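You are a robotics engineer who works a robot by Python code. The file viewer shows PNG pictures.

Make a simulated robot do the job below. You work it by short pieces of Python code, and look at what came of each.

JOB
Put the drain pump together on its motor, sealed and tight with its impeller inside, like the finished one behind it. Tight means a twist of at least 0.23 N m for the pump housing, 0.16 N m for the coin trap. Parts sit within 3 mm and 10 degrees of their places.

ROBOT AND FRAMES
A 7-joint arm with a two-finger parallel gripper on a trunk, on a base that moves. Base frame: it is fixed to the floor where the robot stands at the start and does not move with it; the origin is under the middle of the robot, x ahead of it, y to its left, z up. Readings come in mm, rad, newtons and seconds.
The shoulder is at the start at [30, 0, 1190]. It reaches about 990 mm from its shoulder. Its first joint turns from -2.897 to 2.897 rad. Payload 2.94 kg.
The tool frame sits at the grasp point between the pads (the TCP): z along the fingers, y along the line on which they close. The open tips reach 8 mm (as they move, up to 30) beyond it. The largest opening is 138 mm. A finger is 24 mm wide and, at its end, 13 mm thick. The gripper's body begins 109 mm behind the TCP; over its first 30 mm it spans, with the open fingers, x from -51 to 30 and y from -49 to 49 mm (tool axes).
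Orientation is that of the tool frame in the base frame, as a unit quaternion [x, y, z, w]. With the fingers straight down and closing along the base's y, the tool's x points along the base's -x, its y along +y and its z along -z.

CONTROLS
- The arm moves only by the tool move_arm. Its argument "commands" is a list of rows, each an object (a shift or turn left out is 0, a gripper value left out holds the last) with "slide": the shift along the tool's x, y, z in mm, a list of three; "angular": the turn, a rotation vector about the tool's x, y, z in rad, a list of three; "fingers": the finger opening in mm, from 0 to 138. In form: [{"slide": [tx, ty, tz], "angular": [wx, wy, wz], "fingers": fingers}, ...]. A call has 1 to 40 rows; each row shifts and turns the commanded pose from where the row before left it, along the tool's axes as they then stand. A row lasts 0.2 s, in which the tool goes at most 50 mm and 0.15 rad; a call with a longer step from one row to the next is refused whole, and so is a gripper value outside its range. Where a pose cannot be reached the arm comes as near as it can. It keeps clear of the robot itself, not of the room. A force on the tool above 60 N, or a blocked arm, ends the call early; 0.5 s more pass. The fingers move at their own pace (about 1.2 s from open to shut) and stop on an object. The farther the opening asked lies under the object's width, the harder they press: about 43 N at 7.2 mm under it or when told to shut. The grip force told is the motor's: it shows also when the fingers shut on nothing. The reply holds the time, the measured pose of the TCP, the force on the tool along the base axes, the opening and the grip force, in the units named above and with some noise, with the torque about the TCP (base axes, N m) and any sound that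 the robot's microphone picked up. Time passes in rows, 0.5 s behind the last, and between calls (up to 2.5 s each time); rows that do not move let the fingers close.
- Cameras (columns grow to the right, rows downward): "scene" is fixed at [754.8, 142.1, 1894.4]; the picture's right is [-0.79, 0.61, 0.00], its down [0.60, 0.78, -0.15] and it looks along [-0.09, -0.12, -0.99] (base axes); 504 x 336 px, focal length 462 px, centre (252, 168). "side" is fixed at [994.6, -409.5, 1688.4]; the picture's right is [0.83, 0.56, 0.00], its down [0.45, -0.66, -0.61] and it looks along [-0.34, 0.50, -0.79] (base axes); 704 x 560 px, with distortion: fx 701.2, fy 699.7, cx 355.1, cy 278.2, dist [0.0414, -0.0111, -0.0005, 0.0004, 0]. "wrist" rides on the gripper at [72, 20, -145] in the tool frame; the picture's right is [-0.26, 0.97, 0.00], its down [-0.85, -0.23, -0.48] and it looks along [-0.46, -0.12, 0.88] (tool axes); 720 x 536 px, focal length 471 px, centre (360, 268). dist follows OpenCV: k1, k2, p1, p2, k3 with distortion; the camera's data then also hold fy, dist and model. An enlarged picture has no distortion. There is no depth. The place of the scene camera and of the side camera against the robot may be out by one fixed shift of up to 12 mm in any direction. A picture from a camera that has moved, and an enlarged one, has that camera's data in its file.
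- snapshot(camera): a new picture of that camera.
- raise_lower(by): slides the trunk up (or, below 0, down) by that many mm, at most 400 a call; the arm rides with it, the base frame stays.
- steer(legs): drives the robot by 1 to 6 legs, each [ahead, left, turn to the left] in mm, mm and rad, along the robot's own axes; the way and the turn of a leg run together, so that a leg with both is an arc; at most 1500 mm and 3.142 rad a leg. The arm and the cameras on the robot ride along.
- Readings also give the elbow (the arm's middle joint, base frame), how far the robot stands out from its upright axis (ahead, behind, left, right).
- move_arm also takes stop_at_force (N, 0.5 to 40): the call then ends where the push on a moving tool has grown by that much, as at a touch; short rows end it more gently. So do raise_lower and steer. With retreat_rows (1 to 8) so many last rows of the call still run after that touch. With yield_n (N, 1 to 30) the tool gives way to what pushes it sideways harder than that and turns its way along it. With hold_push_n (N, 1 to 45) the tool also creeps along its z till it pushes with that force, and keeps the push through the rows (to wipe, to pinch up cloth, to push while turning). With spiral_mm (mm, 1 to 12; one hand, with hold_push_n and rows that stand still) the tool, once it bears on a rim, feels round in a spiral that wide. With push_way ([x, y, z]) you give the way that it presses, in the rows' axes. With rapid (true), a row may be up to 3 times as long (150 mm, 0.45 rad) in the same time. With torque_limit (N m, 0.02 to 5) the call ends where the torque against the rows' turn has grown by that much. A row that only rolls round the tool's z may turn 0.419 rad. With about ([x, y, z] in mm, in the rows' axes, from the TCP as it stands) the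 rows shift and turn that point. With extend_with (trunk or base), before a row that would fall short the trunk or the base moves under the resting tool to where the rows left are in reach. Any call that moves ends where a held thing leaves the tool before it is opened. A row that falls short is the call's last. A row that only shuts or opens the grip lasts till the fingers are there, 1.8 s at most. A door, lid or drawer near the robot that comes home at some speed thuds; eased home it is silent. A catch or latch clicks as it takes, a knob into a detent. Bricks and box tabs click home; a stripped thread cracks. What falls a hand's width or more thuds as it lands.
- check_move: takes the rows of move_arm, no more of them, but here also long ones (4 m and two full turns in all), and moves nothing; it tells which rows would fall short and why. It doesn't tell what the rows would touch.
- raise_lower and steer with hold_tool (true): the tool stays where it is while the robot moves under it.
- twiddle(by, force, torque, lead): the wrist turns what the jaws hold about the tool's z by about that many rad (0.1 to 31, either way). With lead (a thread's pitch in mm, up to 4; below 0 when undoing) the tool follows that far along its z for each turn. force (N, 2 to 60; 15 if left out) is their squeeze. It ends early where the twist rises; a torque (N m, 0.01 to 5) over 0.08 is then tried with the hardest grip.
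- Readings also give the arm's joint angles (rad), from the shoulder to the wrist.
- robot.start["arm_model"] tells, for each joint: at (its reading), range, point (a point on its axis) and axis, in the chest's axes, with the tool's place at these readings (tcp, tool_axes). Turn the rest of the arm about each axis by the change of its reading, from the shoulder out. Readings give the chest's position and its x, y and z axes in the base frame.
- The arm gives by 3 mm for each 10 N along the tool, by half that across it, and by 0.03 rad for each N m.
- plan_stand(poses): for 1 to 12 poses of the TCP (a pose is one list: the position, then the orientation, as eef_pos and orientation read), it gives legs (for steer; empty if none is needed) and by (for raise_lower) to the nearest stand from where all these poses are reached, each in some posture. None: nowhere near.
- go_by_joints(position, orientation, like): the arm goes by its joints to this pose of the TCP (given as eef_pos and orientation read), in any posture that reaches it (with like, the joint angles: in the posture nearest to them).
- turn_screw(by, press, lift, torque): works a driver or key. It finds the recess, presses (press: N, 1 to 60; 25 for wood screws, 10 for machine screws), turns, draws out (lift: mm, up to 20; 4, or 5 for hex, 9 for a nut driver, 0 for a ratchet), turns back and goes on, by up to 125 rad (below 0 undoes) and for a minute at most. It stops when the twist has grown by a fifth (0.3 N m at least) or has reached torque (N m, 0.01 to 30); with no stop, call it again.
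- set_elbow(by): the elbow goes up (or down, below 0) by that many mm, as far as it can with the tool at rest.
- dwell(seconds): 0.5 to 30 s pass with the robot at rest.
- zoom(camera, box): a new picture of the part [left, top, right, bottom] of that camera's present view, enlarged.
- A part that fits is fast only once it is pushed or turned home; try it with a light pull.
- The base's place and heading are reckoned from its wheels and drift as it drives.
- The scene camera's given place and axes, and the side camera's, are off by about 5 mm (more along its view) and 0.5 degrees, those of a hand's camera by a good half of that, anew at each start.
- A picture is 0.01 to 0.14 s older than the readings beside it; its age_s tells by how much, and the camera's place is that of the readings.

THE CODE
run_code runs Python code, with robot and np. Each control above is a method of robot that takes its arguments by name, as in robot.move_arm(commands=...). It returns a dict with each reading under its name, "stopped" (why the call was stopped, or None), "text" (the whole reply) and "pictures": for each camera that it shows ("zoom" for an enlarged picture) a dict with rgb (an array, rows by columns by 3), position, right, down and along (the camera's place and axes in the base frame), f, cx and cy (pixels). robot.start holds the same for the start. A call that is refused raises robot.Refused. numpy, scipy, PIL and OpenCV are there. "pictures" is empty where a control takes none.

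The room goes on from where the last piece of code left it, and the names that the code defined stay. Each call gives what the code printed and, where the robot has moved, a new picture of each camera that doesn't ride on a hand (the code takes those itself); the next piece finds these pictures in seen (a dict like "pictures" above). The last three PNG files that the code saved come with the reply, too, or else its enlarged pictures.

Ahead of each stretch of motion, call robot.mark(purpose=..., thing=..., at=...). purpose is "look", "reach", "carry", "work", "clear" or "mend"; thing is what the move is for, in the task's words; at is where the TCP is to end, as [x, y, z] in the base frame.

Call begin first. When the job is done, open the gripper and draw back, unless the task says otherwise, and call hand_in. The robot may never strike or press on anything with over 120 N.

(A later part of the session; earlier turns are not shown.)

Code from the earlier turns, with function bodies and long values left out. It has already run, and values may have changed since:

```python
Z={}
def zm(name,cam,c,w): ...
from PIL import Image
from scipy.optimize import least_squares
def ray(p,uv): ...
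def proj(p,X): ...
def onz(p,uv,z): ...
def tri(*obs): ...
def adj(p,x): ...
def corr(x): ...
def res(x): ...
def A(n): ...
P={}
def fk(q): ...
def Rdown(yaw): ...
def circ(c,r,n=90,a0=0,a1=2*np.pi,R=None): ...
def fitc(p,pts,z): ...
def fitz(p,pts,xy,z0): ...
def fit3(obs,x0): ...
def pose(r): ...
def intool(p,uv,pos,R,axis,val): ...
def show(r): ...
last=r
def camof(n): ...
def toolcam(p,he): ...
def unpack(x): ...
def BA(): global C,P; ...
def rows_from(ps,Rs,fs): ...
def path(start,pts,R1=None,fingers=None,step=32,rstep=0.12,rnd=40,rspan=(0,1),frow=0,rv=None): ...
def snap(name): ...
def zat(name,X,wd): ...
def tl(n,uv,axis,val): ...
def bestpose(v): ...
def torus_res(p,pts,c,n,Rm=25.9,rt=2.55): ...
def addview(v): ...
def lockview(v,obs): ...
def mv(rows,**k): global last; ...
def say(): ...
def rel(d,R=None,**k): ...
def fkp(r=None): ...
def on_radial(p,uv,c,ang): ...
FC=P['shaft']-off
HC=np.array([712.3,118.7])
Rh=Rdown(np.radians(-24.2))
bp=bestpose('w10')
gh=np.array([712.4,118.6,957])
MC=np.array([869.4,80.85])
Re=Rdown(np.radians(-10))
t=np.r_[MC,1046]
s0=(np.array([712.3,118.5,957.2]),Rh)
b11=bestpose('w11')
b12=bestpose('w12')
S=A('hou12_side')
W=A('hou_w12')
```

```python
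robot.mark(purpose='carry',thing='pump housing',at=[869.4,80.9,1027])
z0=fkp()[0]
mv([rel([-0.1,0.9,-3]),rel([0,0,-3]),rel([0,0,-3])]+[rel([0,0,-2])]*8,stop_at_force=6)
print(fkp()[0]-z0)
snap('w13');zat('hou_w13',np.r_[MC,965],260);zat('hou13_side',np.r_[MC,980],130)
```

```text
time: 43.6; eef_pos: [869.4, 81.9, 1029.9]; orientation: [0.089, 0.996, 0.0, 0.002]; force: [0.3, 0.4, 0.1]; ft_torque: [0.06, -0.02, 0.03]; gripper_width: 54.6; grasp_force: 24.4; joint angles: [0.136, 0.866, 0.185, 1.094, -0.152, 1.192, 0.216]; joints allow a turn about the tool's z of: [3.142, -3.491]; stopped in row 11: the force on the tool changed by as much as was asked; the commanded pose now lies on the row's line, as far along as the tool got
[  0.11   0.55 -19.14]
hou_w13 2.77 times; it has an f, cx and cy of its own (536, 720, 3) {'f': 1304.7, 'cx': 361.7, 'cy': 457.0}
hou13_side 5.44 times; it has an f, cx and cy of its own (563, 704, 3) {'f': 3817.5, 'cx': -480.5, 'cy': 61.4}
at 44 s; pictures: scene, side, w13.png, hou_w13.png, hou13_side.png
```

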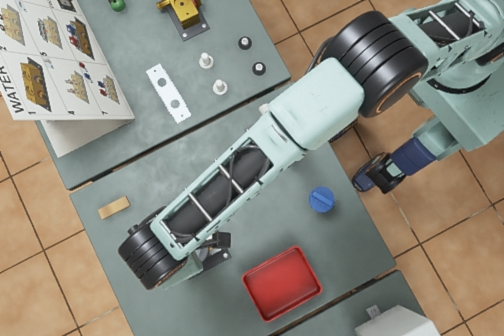

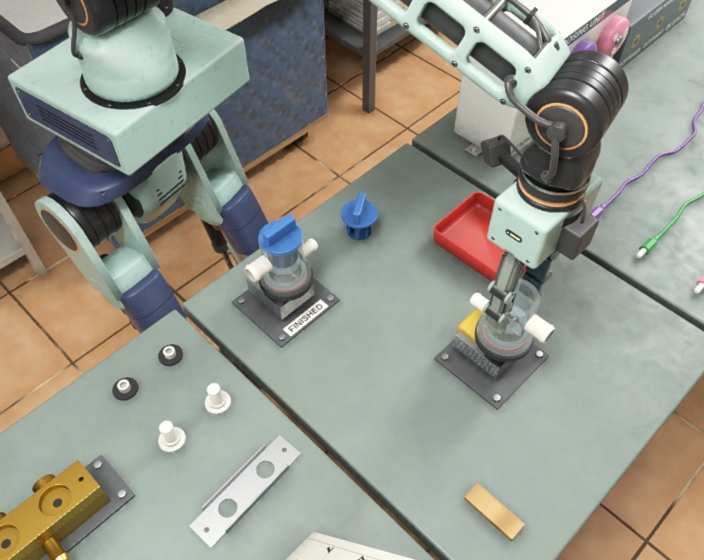

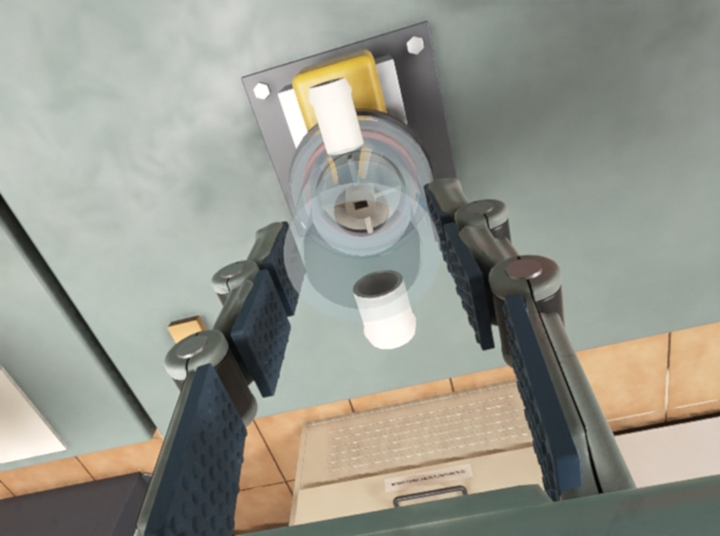

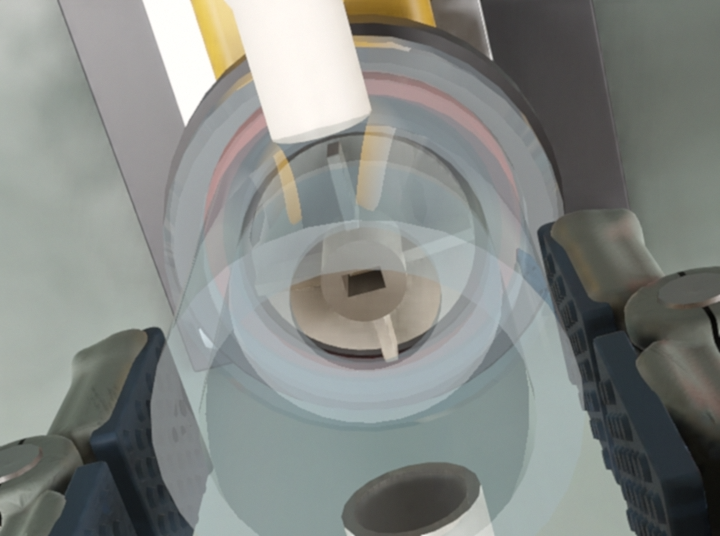

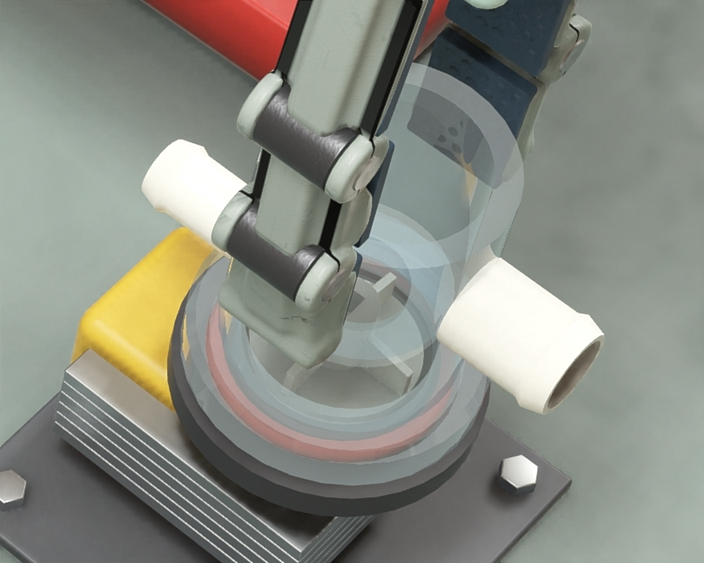

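```python
lockview('w13',[('full_w13',(261.5,91),P['mbL']),('full_w13',(416,45),P['mbT']),('full_w13',(241.5,77),P['mcL']),('full_w13',(429,20.5),P['mcT']),('hou_w13',(364.5,283),np.r_[MC,972.7])])
b13=bestpose('w13');print(b13[0],'rise',b13[0][2]-b11[0][2])
print('port end',on_radial(A('hou13_side'),(574,374),np.r_[MC,0],np.radians(-10.2)))
a=tri((A('fin2_side'),(80,343)),(A('fin_scene'),(189,29)),(A('fin_w0'),(183,400)));b=tri((A('fin_scene'),(299,254)),(A('fin_w0'),(536,316)),(A('fin_w1'),(555,312)));print('fin ports',a,b)
def yaw(r=None):
    x=fkp(r)[1].apply([-1,0,0]);return np.degrees(np.arctan2(x[1],x[0]))
robot.mark(purpose='work',thing='pump housing',at=[869.4,80.9,1027])
z1=fkp()[0]
mv([{},{}]+[{'angular':[0,0,0.05]}]*35,hold_push_n=8,torque_limit=0.14)
print(fkp()[0]-z1,yaw())
snap('w14');zat('hou14_side',np.r_[MC,980],130)
```

```text
lock w13 [ 0.09 -0.76 -0.29] [-0.09 -0.03  0.04] 8.654922775239788
[ 869.44   80.98 1028.  ] rise 70.27629742747251
port end (np.float64(52.95793744343696), np.float64(1000.7143910816114))
fin ports (array([580.58, -53.53, 997.37]), array([0.63, 0.52, 0.13])) (array([599.88,  51.79, 969.71]), array([0.24, 0.27, 0.08]))
time: 51.3; eef_pos: [868.6, 81.7, 1028.0]; orientation: [0.82, 0.573, -0.001, 0.003]; force: [-1.9, -0.2, 7.7]; ft_torque: [0.09, 0.31, 0.06]; gripper_width: 54.6; grasp_force: 25.2; joint angles: [-0.063, 0.867, -0.194, 1.1, 0.155, 1.185, 1.798]; joints allow a turn about the tool's z of: [1.396, -5.236]
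[-0.28  0.27 -1.61] -110.10694023589426
hou14_side 5.44 times; it has an f, cx and cy of its own (563, 704, 3) {'f': 3817.5, 'cx': -480.5, 'cy': 61.4}
at 51 s; pictures: scene, side, w14.png, hou14_side.png
```

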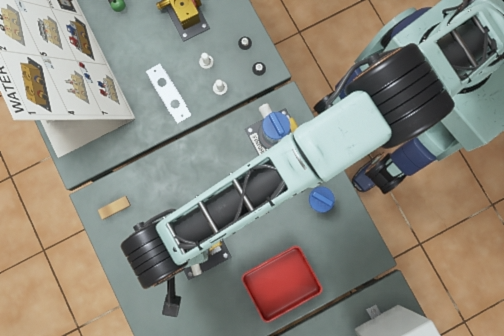

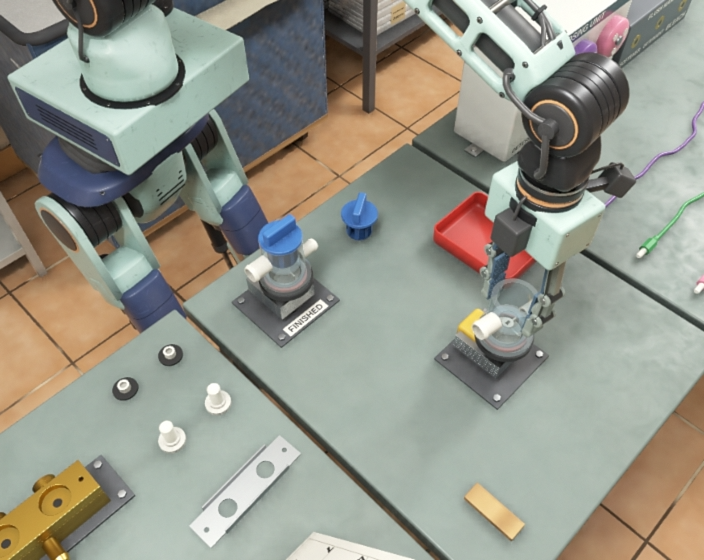

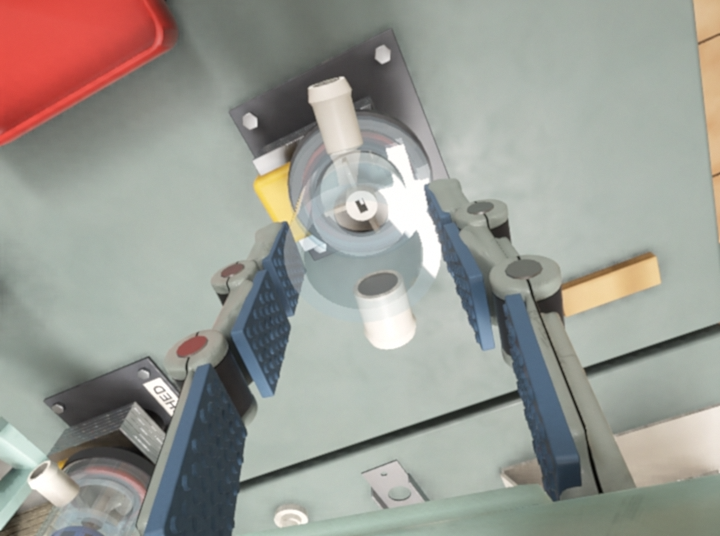

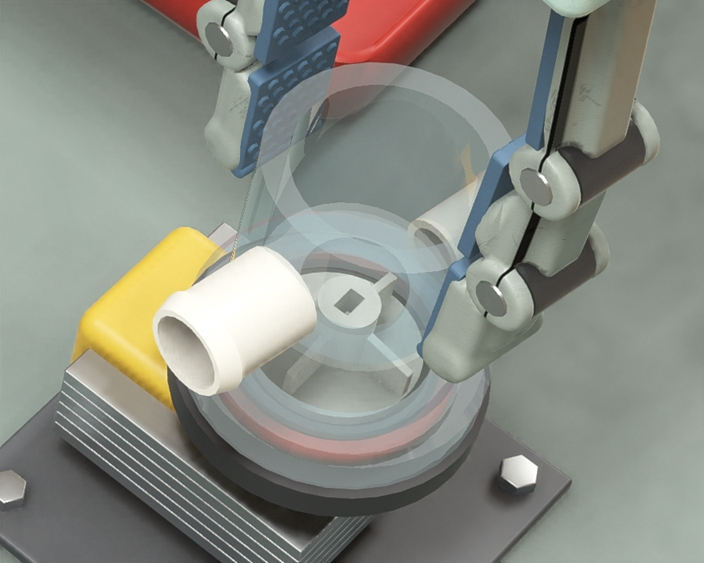

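```python
zm('hou_w14','wrist',(340,135),300)
zat('top14_side',np.r_[MC,1024],80)
zat('low14_side',np.r_[MC,950],90)
```

```text
hou_w14 2.40 times; it has an f, cx and cy of its own (536, 720, 3) {'f': 1130.4, 'cx': 408.0, 'cy': 587.1}
top14_side 8.85 times; it has an f, cx and cy of its own (563, 704, 3) {'f': 6207.0, 'cx': -1060.3, 'cy': 112.0}
low14_side 7.86 times; it has an f, cx and cy of its own (563, 704, 3) {'f': 5512.7, 'cx': -817.6, 'cy': -142.5}
at 51 s; pictures: top14_side.png, low14_side.png
```

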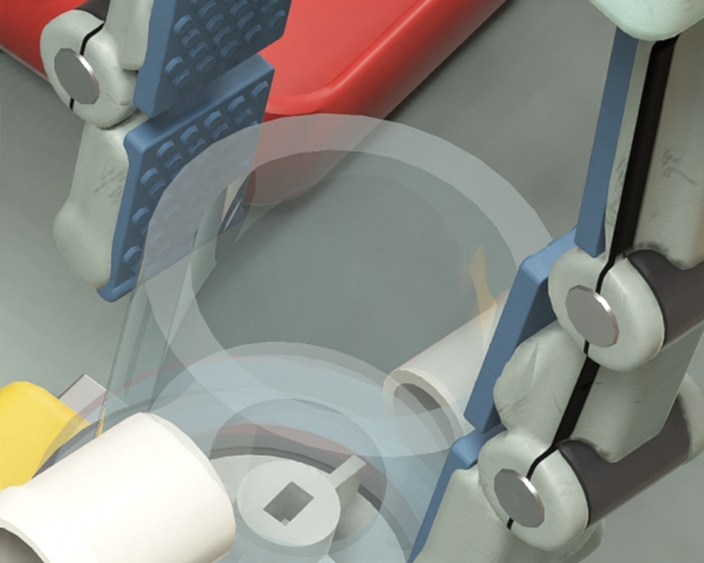

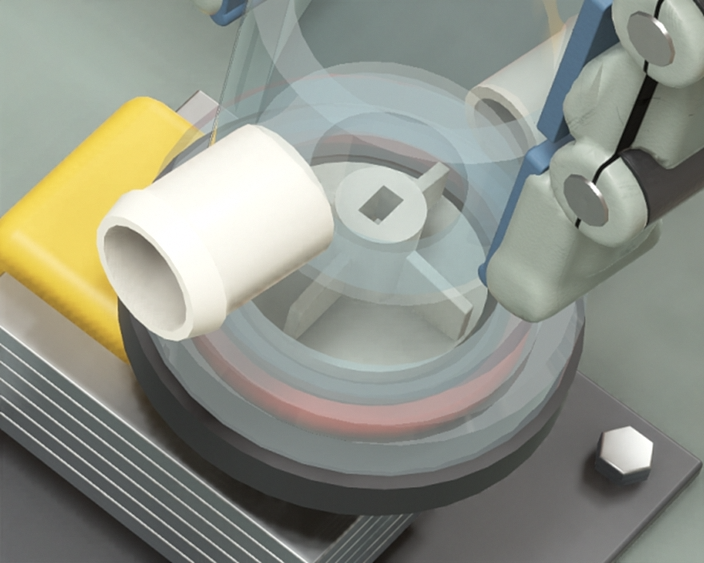

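```python
lockview('w14',[('full_w14',(250.5,121),P['mbT']),('full_w14',(383,54.5),P['mbR']),('full_w14',(229,110),P['mcT']),('full_w14',(390.5,28),P['mcR']),('full_w14',(362,206),np.r_[MC,972.7])])
b14=bestpose('w14');print(b14[0],'rise',b14[0][2]-b11[0][2],b14[1].as_quat().round(4).tolist())
S=A('top14_side');print('top now',fitz(S,[(335,113),(147,255),(200,155),(520,197),(370,456),(200,380)],MC,1024),fitz(S,[(335,150),(190,262),(365,420)],MC,1024))
print('top before',fitz(A('hou13_side'),[(420,64),(524,175),(430,267),(490,240),(490,97)],MC,1024))
print('top now same box',fitz(A('hou14_side'),[(385,63),(262,150),(405,272),(490,100)],MC,1024))
def port(p,uv,c,r=53.2):
    o,d=ray(p,uv);s=least_squares(lambda t:np.linalg.norm((o+d*t[0])[:2]-c[:2])-r,[np.linalg.norm(o-np.r_[c[:2],1000])-40]);X=o+d*s.x[0];return X,np.degrees(np.arctan2(X[1]-c[1],X[0]-c[0]))
print('port now',port(A('low14_side'),(145,278),MC),'fin',port(A('fin2_side'),(80,339),FC))
a=Z['hou13_side']['rgb'];b=Z['hou14_side']['rgb']
Image.fromarray(np.hstack([a[380:530,250:450],b[380:530,250:450]])).resize((1200,450),Image.BICUBIC).save('cmp.png')
for im in(a,b):
    col=im[400:520,335:346].astype(float).mean(1).sum(1);gd=np.abs(np.diff(col));print([(i+400.5,round(gd[i])) for i in range(1,len(gd)-1) if gd[i]>8 and gd[i]>=gd[i-1] and gd[i]>=gd[i+1]])
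```

```text
lock w14 [0.03 0.38 1.51] [-0.03  0.07  0.26] 51.38227034088274
[ 869.23   81.35 1027.59] rise 69.86137714077393 [0.819, 0.5738, -0.0003, 0.0027]
top now (array([1024.12,   27.24]), np.float64(0.2762714331215612)) (array([1023.76,   21.57]), np.float64(0.14698766143153108))
top before (array([1026.44,   27.45]), np.float64(0.7845895128572842))
top now same box (array([1024.98,   27.57]), np.float64(1.1067032942154178))
port now (array([851.4 ,  30.79, 999.56]), np.float64(-109.77295121432162)) fin (array([581.37, -53.25, 998.62]), np.float64(-99.47237018272293))
[(407.5, 59), (416.5, 20), (421.5, 18), (423.5, 20), (430.5, 25), (438.5, 12), (440.5, 39), (449.5, 46), (457.5, 8), (461.5, 33), (484.5, 96), (486.5, 11), (497.5, 95), (516.5, 82)]
[(411.5, 19), (416.5, 56), (423.5, 24), (425.5, 23), (434.5, 9), (438.5, 15), (440.5, 46), (453.5, 49), (458.5, 10), (462.5, 11), (465.5, 60), (485.5, 13), (488.5, 75), (497.5, 96), (516.5, 84)]
at 51 s; pictures: cmp.png
```

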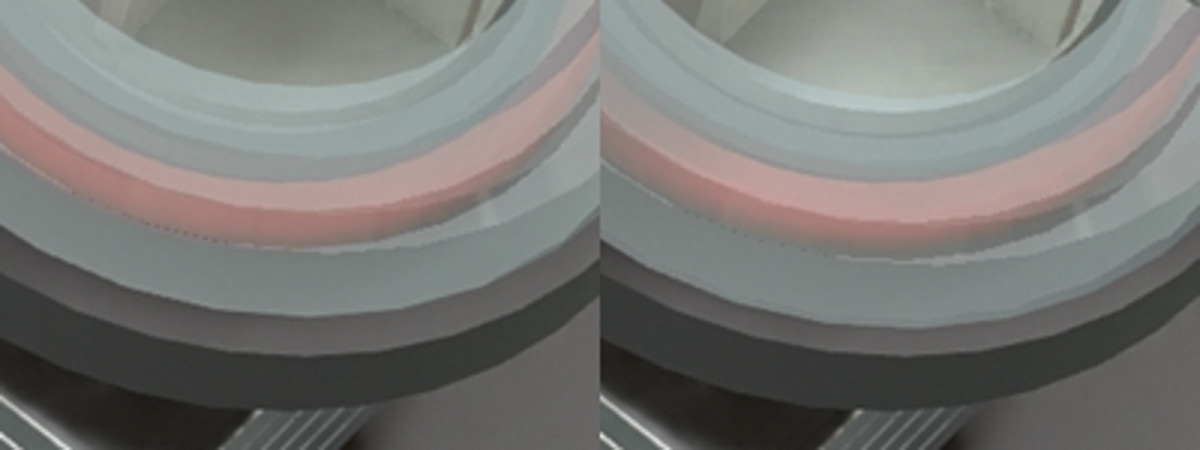

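```python
robot.mark(purpose='work',thing='pump housing',at=[869.4,80.9,1026.5])
mv([{'angular':[0,0,0.05]}]*27,hold_push_n=6,torque_limit=0.13)
print(fkp()[0]-z1,yaw())
snap('w15');zat('hou15_side',np.r_[MC,980],130)
def edges(im):
    col=im[400:520,335:346].astype(float).mean(1).sum(1);gd=np.abs(np.diff(col));print([(i+400.5,round(gd[i])) for i in range(1,len(gd)-1) if gd[i]>8 and gd[i]>=gd[i-1] and gd[i]>=gd[i+1]])
edges(Z['hou15_side']['rgb'])
```

```text
time: 57.0; eef_pos: [867.9, 83.3, 1024.7]; orientation: [0.998, -0.062, -0.001, 0.001]; force: [-1.8, 0.7, 5.0]; ft_torque: [0.06, 0.04, 0.05]; gripper_width: 54.6; grasp_force: 25.2; joint angles: [-0.201, 0.909, -0.473, 1.096, 0.389, 1.222, 3.019]; joints allow a turn about the tool's z of: [0.0, -6.283]
[-0.98  0.11 -3.1 ] 172.9385032569738
hou15_side 5.44 times; it has an f, cx and cy of its own (563, 704, 3) {'f': 3817.5, 'cx': -480.5, 'cy': 61.4}
[(414.5, 53), (423.5, 18), (428.5, 19), (433.5, 9), (438.5, 20), (440.5, 32), (449.5, 9), (456.5, 54), (462.5, 14), (468.5, 55), (470.5, 24), (485.5, 15), (491.5, 96), (497.5, 83), (516.5, 83)]
at 57 s; pictures: scene, side, w15.png, hou15_side.png
```

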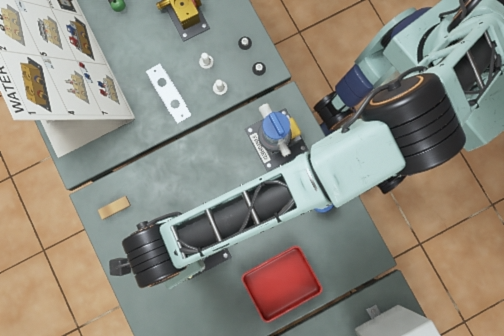

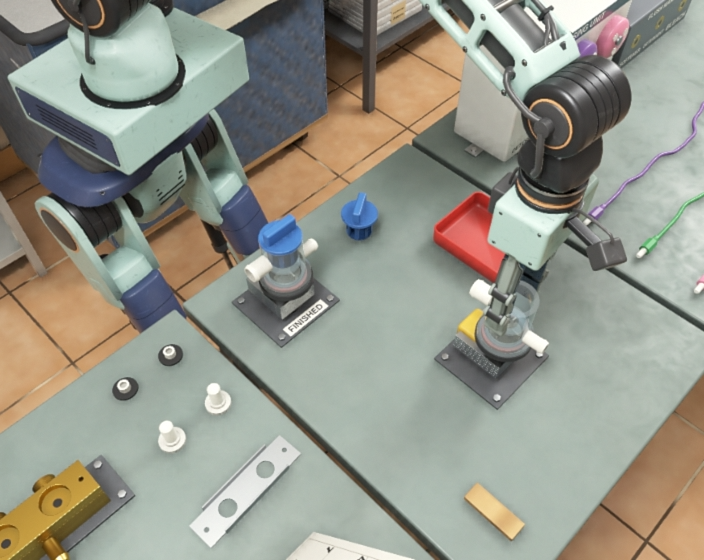

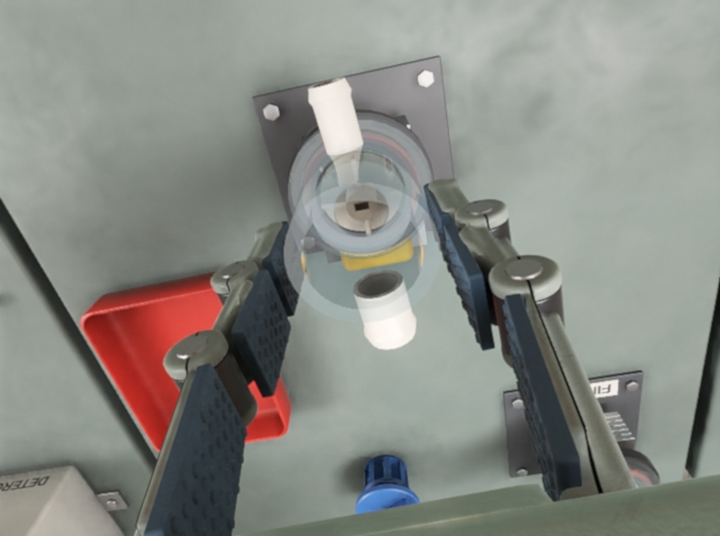

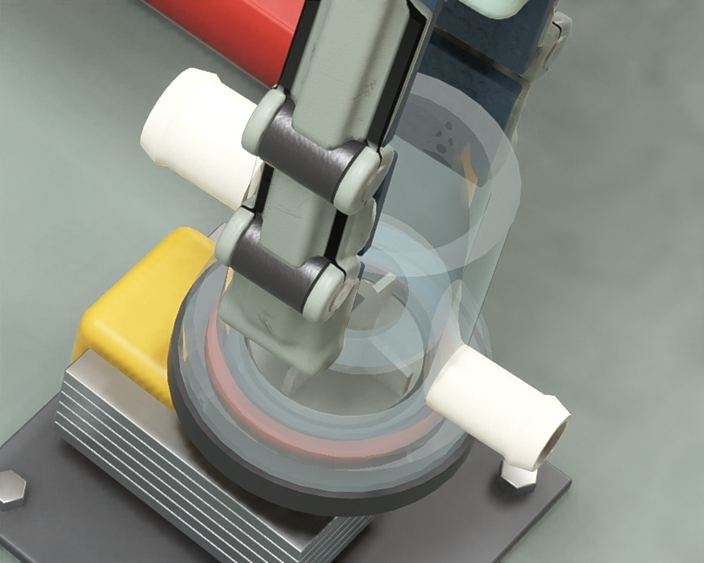

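```python
robot.mark(purpose='work',thing='pump housing',at=[869.4,80.9,1025])
mv([rel([0,0,2.5]),{'fingers':63},{'angular':[0,0,-0.15]},{'angular':[0,0,-0.33]},{'angular':[0,0,-0.15]},{},{'fingers':49.5}])
y0=yaw();print(y0,fkp()[0]-z1)
mv([{'angular':[0,0,0.025]}]*24,hold_push_n=5,torque_limit=0.13)
print(fkp()[0]-z1,yaw(),yaw()-y0)
snap('w16');zat('hou16_side',np.r_[MC,980],130);edges(Z['hou16_side']['rgb'])
```

```text
time: 59.3; eef_pos: [868.4, 83.1, 1024.4]; orientation: [0.969, 0.248, 0.002, 0.001]; force: [0.0, 0.0, 0.3]; mean force: [-0.4, 0.07, 0.25]; ft_torque: [0.12, -0.03, -0.03]; gripper_width: 54.4; grasp_force: 25.1; joint angles: [-0.141, 0.881, -0.351, 1.112, 0.291, 1.19, 2.442]; joints allow a turn about the tool's z of: [0.698, -5.934]
-151.34926356661998 [-1.5  -0.57 -3.76]
time: 63.0; eef_pos: [868.9, 81.5, 1024.8]; orientation: [0.998, 0.064, 0.002, -0.001]; force: [-0.1, 1.4, -0.5]; ft_torque: [0.01, 0.03, -0.21]; gripper_width: 54.4; grasp_force: 24.5; joint angles: [-0.18, 0.894, -0.428, 1.114, 0.356, 1.199, 2.78]; joints allow a turn about the tool's z of: [0.349, -6.283]; stopped in row 17: the torque grew by the amount asked; the commanded pose is now the measured one
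[-1.93 -0.35 -4.98] -172.6563789732351 -21.30711540661511
hou16_side 5.44 times; it has an f, cx and cy of its own (563, 704, 3) {'f': 3817.5, 'cx': -480.5, 'cy': 61.4}
[(415.5, 52), (423.5, 14), (429.5, 25), (433.5, 10), (438.5, 19), (440.5, 30), (457.5, 49), (462.5, 11), (470.5, 35), (485.5, 20), (491.5, 15), (497.5, 75), (516.5, 82)]
at 63 s; pictures: scene, side, w16.png, hou16_side.png
```

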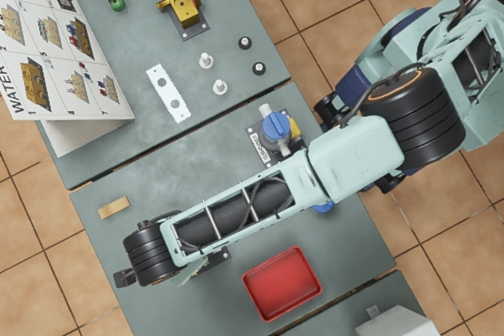

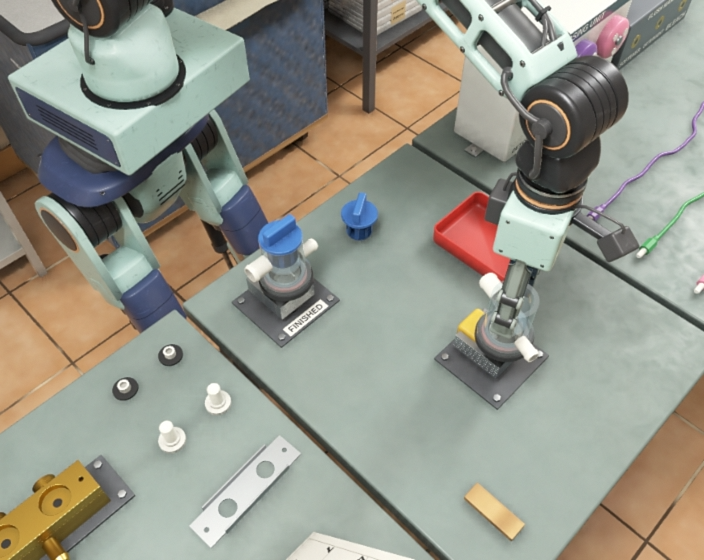

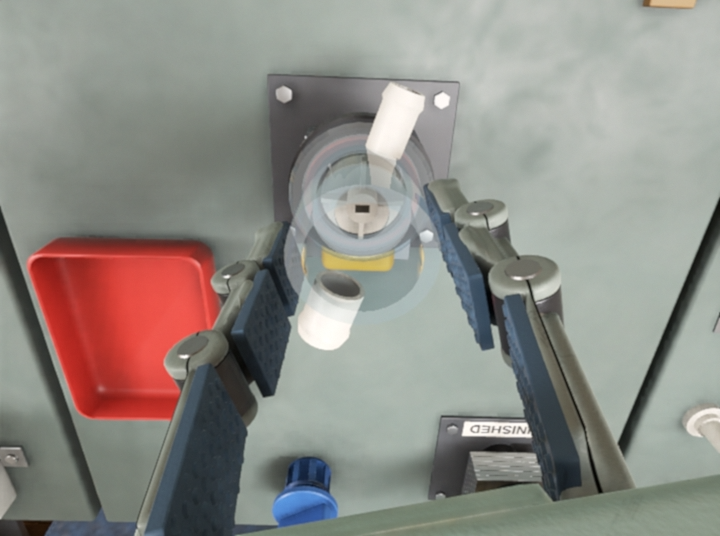

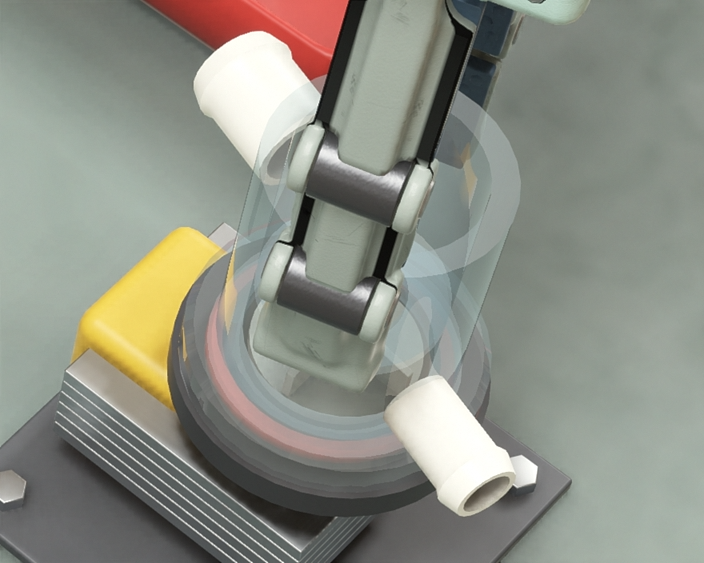

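```python
print('small port heading',port(A('hou16_side'),(488,494),MC))
zt=fkp()[0];yt=yaw()
robot.mark(purpose='mend',thing='pump housing',at=[869.4,80.9,1033])
rows=[{'angular':[0,0,-a]} for a in (0.06,0.15)]+[{'angular':[0,0,-0.15],'slide':[0,0,-1.2]}]+[{'angular':[0,0,-a]} for a in [0.25]+[0.3]*9+[0.2]]
rem=np.radians(306)-sum(-r['angular'][2] for r in rows);n=int(np.ceil(rem/0.148));print(rem,n)
rows+=[{'angular':[0,0,-rem/n],'slide':[0,0,-7.5/n]}]*n
mv(rows+[{},{}])
print(fkp()[0]-z1,yaw())
snap('w17');zat('hou17_side',np.r_[MC,980],130);edges(Z['hou17_side']['rgb'])
```

```text
small port heading (array([916.32,  55.78, 968.43]), np.float64(-28.118607555078132))
1.8307075111026485 13
time: 69.0; eef_pos: [870.0, 81.4, 1033.3]; orientation: [0.919, -0.393, 0.002, -0.002]; force: [0.8, 0.6, -0.7]; mean force: [-0.35, 0.01, -0.95]; ft_torque: [0.01, 0.0, 0.0]; gripper_width: 54.4; grasp_force: 24.0; joint angles: [0.358, 0.932, 0.635, 1.098, -0.522, 1.257, -2.107]; joints allow a turn about the tool's z of: [5.585, -1.047]
[-0.76 -0.62  4.21] 133.7373649700484
hou17_side 5.44 times; it has an f, cx and cy of its own (563, 704, 3) {'f': 3817.5, 'cx': -480.5, 'cy': 61.4}
[(416.5, 21), (423.5, 23), (436.5, 58), (441.5, 31), (450.5, 12), (472.5, 145), (477.5, 11), (483.5, 11), (485.5, 9), (497.5, 84), (516.5, 86)]
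at 69 s; pictures: scene, side, w17.png, hou17_side.png
```

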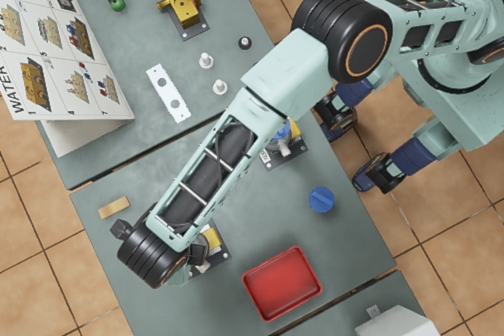

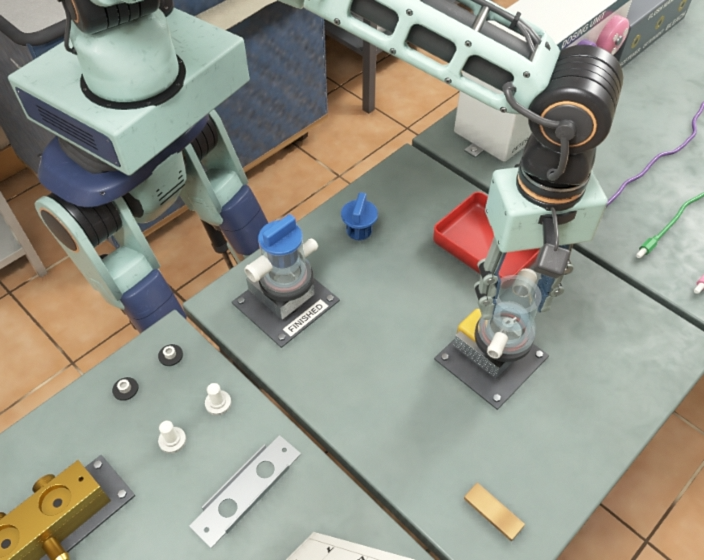

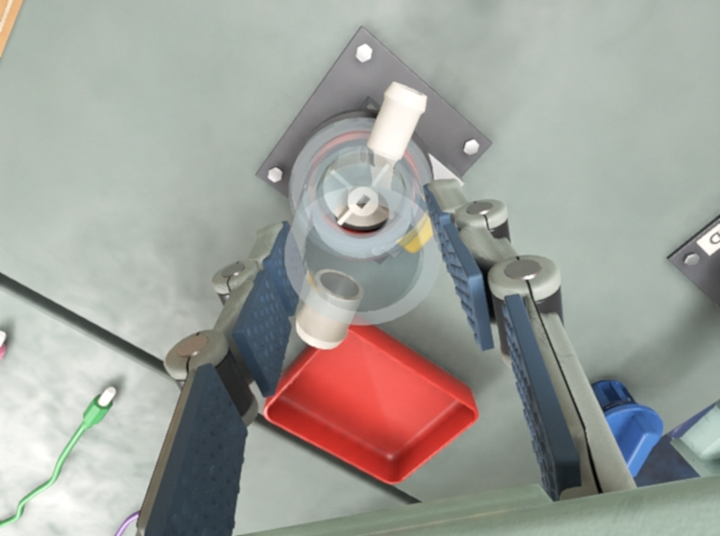

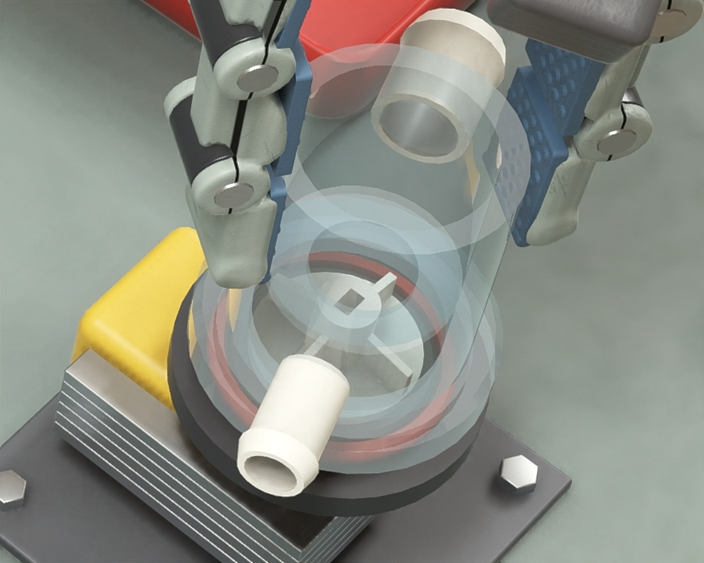

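```python
lockview('w17',[('full_w17',(364.5,52),P['mbB']),('full_w17',(274.5,175),P['mbR']),('full_w17',(471.5,147),P['mbL']),('full_w17',(361.5,26),P['mcB']),('full_w17',(256,176),P['mcR']),('full_w17',(494,144),P['mcL']),('full_w17',(363,202),np.r_[MC,972.7])])
lockview('w16',[('full_w16',(284,94),P['mbR']),('full_w16',(442,101),P['mbB']),('full_w16',(267,73.5),P['mcR']),('full_w16',(460,81.5),P['mcB']),('full_w16',(362,209),np.r_[MC,972.7])])
b16=bestpose('w16');b17=bestpose('w17');print(b16[0],b16[1].as_quat().round(4).tolist(),b17[0],b17[1].as_quat().round(4).tolist())
for z in(947,1023):
    x=b16[1].inv().apply(np.r_[MC,z]-b16[0]);print(z,x,b17[0]+b17[1].apply(x))
S=A('hou17_side')
print('top',fit3([(S,[(395,43),(530,150),(410,251),(500,78),(300,205)]),(A('full_w17'),[(284,256),(362,325),(361,186),(436,275)])],[869,81,1030,27.3]))
print('top16',fit3([(A('hou16_side'),[(520,180),(425,277),(490,112),(270,130)]),(A('full_w16'),[(284,256),(362,325),(361,186),(436,275)])],[869,81,1030,27.3]))
print('small port',port(S,(271,473),MC))
```

```text
lock w17 [ 0.52 -0.51 -0.74] [-0.04 -0.16 -0.01] 81.08336116072522
lock w16 [-0.2  -1.12 -0.47] [-0.01  0.01  0.01] 14.87125992668534
[ 869.52   81.01 1023.92] [0.9978, 0.0656, 0.0042, -0.0002] [ 870.07   80.61 1032.25] [0.9199, -0.3921, 0.003, -0.0025]
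947 [-0.79  0.13 76.92] [870.02  81.27 955.33]
1023 [-0.15  0.14  0.92] [ 869.88   80.62 1031.33]
top (array([ 870.43,   81.16, 1031.94,   27.2 ]), np.float64(1.8976283743270344))
top16 (array([ 869.77,   81.22, 1022.87,   27.03]), np.float64(0.780683485079944))
small port (array([876.73,  28.16, 977.8 ]), np.float64(-82.08500499445371))
at 69 s; pictures: none, as the robot has not moved
```

```python
robot.mark(purpose='work',thing='pump housing',at=[869.4,80.9,1024])
mv([rel([-0.6,-0.2,-1.5])]+[rel([0,0,-2])]*5,stop_at_force=6)
print(fkp()[0]-z1,yaw())
zat('hou18_side',np.r_[MC,980],130);edges(Z['hou18_side']['rgb'])
dz=(fkp()[0]-z1)[2]
if last['stopped'] and -2.2<dz<1.2:
    rows=[{},{}]+[{'angular':[0,0,a]} for a in [0.05,0.1]+[0.2]*13+[0.12,0.08,0.05,0.05]+[0.03]*19]
    mv(rows,hold_push_n=8,torque_limit=0.16)
    print(fkp()[0]-z1,yaw(),'port',yaw()-35.8)
    snap('w19');zat('hou19_side',np.r_[MC,980],130);edges(Z['hou19_side']['rgb'])
```

```text
time: 70.7; eef_pos: [868.2, 82.0, 1027.4]; orientation: [0.919, -0.394, 0.002, -0.002]; force: [-0.9, 0.3, 0.3]; ft_torque: [-0.04, 0.02, 0.0]; gripper_width: 54.4; grasp_force: 24.5; joint angles: [0.358, 0.935, 0.632, 1.107, -0.524, 1.244, -2.101]; joints allow a turn about the tool's z of: [5.76, -1.047]; stopped in row 6: the force on the tool changed by as much as was asked; the commanded pose now lies on the row's line, as far along as the tool got
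[-0.88 -0.34 -0.85] 133.57134527031175
hou18_side 5.44 times; it has an f, cx and cy of its own (563, 704, 3) {'f': 3817.5, 'cx': -480.5, 'cy': 61.4}
[(408.5, 12), (416.5, 38), (421.5, 19), (423.5, 10), (430.5, 17), (441.5, 26), (449.5, 40), (461.5, 44), (463.5, 30), (484.5, 115), (497.5, 84), (516.5, 84)]
time: 78.5; eef_pos: [868.3, 81.5, 1023.6]; orientation: [0.539, 0.843, -0.001, 0.003]; force: [0.7, -0.2, 2.1]; ft_torque: [-0.03, 0.02, -0.24]; gripper_width: 54.4; grasp_force: 24.7; joint angles: [-0.016, 0.859, -0.103, 1.114, 0.08, 1.168, 1.052]; joints allow a turn about the tool's z of: [2.269, -4.538]; stopped in row 37: the torque grew by the amount asked; the commanded pose is now the measured one
[-1.67  0.02 -5.25] -65.11609663156669 port -100.91609663156669
hou19_side 5.44 times; it has an f, cx and cy of its own (563, 704, 3) {'f': 3817.5, 'cx': -480.5, 'cy': 61.4}
[(416.5, 27), (423.5, 22), (429.5, 21), (432.5, 9), (438.5, 21), (441.5, 51), (457.5, 48), (459.5, 13), (470.5, 49), (485.5, 16), (491.5, 10), (497.5, 86), (516.5, 82)]
at 79 s; pictures: scene, side, hou18_side.png, w19.png, hou19_side.png
```

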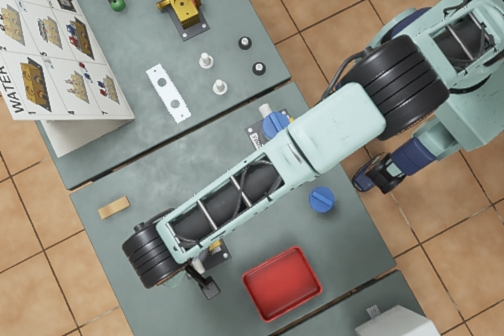

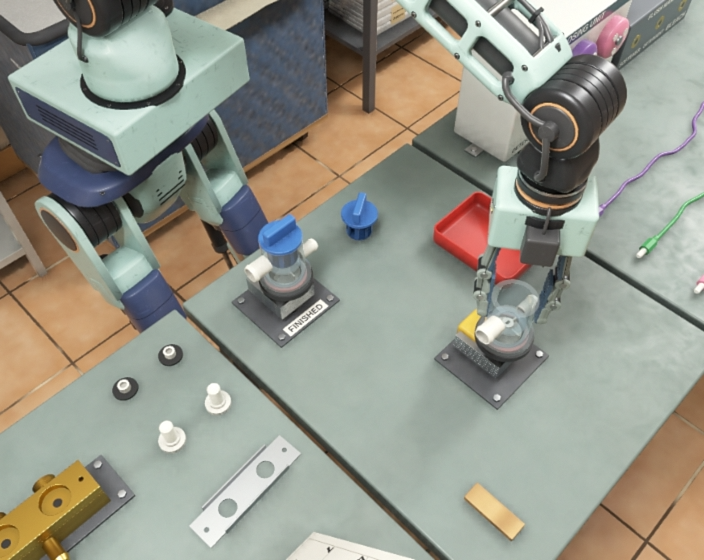

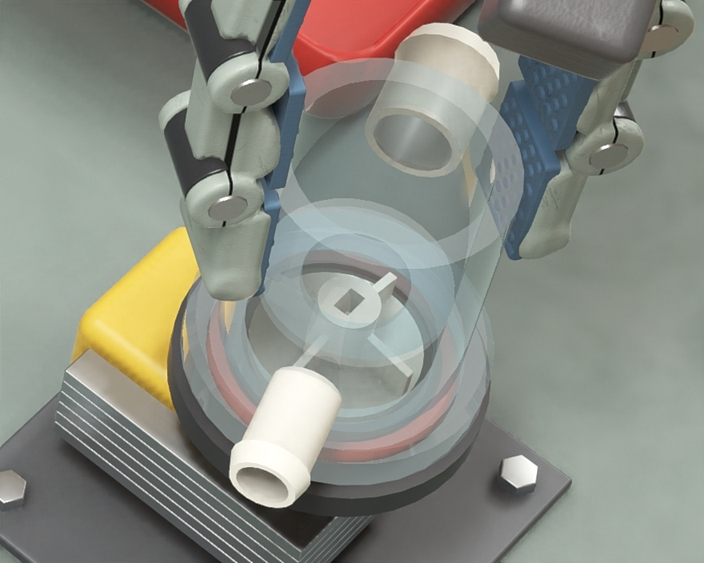

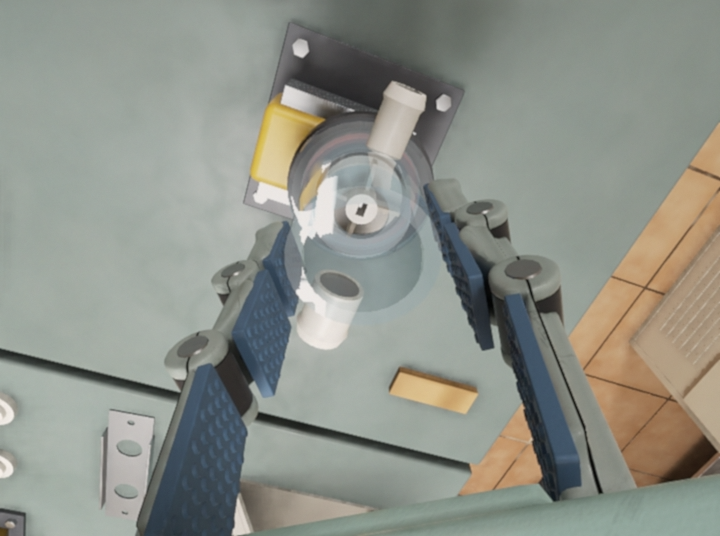

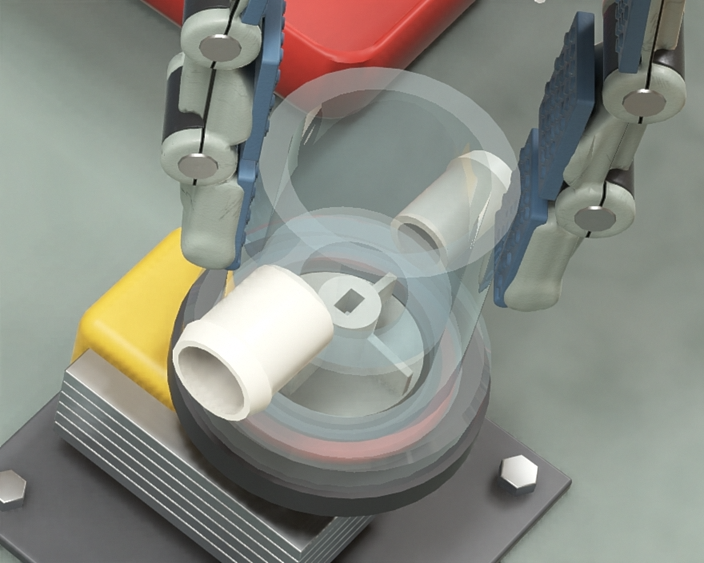

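```python
robot.mark(purpose='work',thing='pump housing',at=[869.4,80.9,1024])
step=0.025
for i in range(6):
    mv([{'angular':[0,0,step]}]);tz=last['ft_torque'][2];print('  tz',tz,'port',yaw()-35.8)
    if tz>=0.33:break
    step=0.015
```

```text
time: 78.9; eef_pos: [868.3, 81.5, 1023.6]; orientation: [0.539, 0.842, -0.001, 0.004]; force: [-1.6, 1.2, 2.1]; ft_torque: [0.0, 0.01, 0.31]; gripper_width: 54.4; grasp_force: 24.8; joint angles: [-0.016, 0.86, -0.103, 1.11, 0.08, 1.169, 1.052]; joints allow a turn about the tool's z of: [2.269, -4.538]
  tz 0.31 port -100.89911704707707
time: 79.4; eef_pos: [868.5, 81.3, 1023.5]; orientation: [0.542, 0.84, 0.001, 0.003]; force: [-2.6, 1.8, 1.1]; ft_torque: [0.01, 0.0, 0.55]; gripper_width: 54.4; grasp_force: 25.1; joint angles: [-0.016, 0.862, -0.105, 1.108, 0.082, 1.171, 1.058]; joints allow a turn about the tool's z of: [2.269, -4.538]
  tz 0.55 port -101.35261342737283
at 79 s; pictures: scene, side
```

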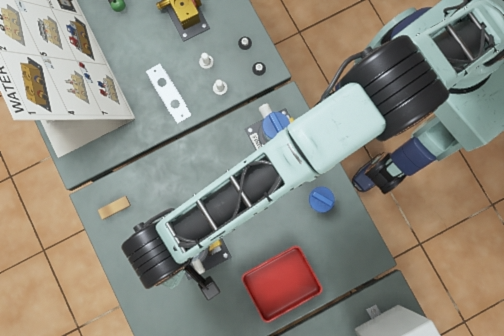

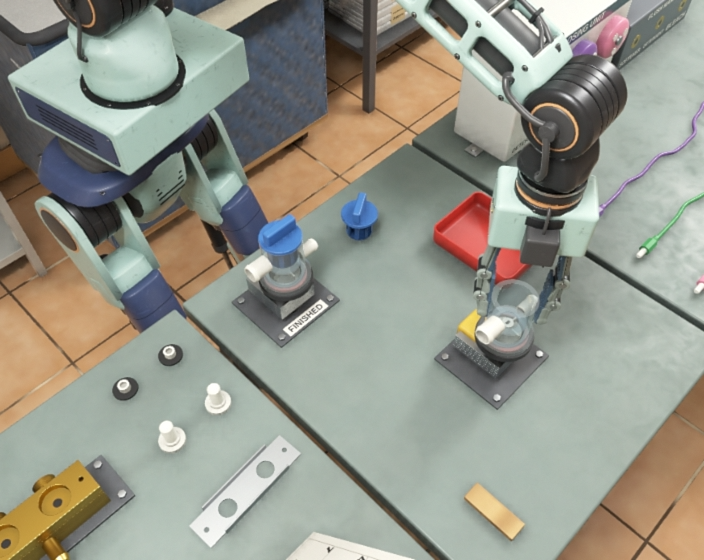

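```python
T=A('trap_w1')
capc=fit3([(A('hou_side'),[(148,137),(225,83),(302,137),(225,194)]),(A('trap_scene'),[(155,162),(260,59),(365,162),(260,267)]),(A('trap_w0'),[(207,315),(385,151),(355,440),(470,402)]),(T,[(165,275),(362,65),(558,272),(360,484)])],[594,166,921,27]);print('cap',capc,P['trapbar'])
a=onz(T,(226,386),939.5);b=onz(T,(488,155),939.5);a2=onz(T,(258,438),938.5);b2=onz(T,(534,226),938.5)
for d in(a-b,a2-b2):print(np.degrees(np.arctan2(d[1],d[0])))
robot.mark(purpose='clear',thing='pump housing',at=[865,82,1070])
mv([{'fingers':66}])
Rt=Rdown(np.radians(-69.5));gt=np.array([594.5,166.6,953.5])
s0=(np.array([869.0,80.7,1023.0]),Rdown(np.radians(yaw())))
rows=path(s0,[s0[0]+[0,0,62],[780,108,1085],gt+[0,0,85],gt+[0,0,14]],Rt,fingers=32,frow=4,step=30,rnd=32)
print(len(rows),robot.check_move(commands=rows)['text'])
robot.mark(purpose='reach',thing='coin trap',at=gt.tolist())
mv(rows+[{}]);print(fkp()[0])
snap('w20');zat('trap_w20',np.r_[gt[:2],930],260);zat('trap20_side',np.r_[gt[:2],925],100)
```

```text
cap (array([594.54, 166.41, 921.5 ,  26.51]), np.float64(1.226021623156413)) [594.37 166.62 940.3 ]
-65.33259161144552
-68.87548394996941
time: 79.9; eef_pos: [868.0, 82.2, 1023.2]; orientation: [0.548, 0.836, -0.001, 0.003]; force: [-0.1, 0.4, 0.5]; mean force: [-0.7, 0.28, 0.62]; ft_torque: [0.0, -0.01, 0.03]; gripper_width: 65.7; grasp_force: 0.0; joint angles: [-0.019, 0.864, -0.108, 1.107, 0.086, 1.171, 1.075]; joints allow a turn about the tool's z of: [2.269, -4.538]
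16 every row is in reach
time: 83.5; eef_pos: [596.6, 167.2, 966.9]; orientation: [0.571, 0.821, 0.0, 0.001]; force: [-0.1, 0.1, -0.6]; ft_torque: [0.02, -0.02, 0.0]; gripper_width: 32.2; grasp_force: 0.2; joint angles: [-0.253, 0.335, -0.094, 2.257, 0.058, 0.55, 1.33]; joints allow a turn about the tool's z of: [2.618, -5.411]
[594.57 168.82 966.46]
trap_w20 2.77 times; it has an f, cx and cy of its own (536, 720, 3) {'f': 1304.7, 'cx': 357.2, 'cy': 388.6}
trap20_side 7.04 times; it has an f, cx and cy of its own (563, 704, 3) {'f': 4936.2, 'cx': 320.3, 'cy': 754.2}
at 84 s; pictures: scene, side, w20.png, trap_w20.png, trap20_side.png
```

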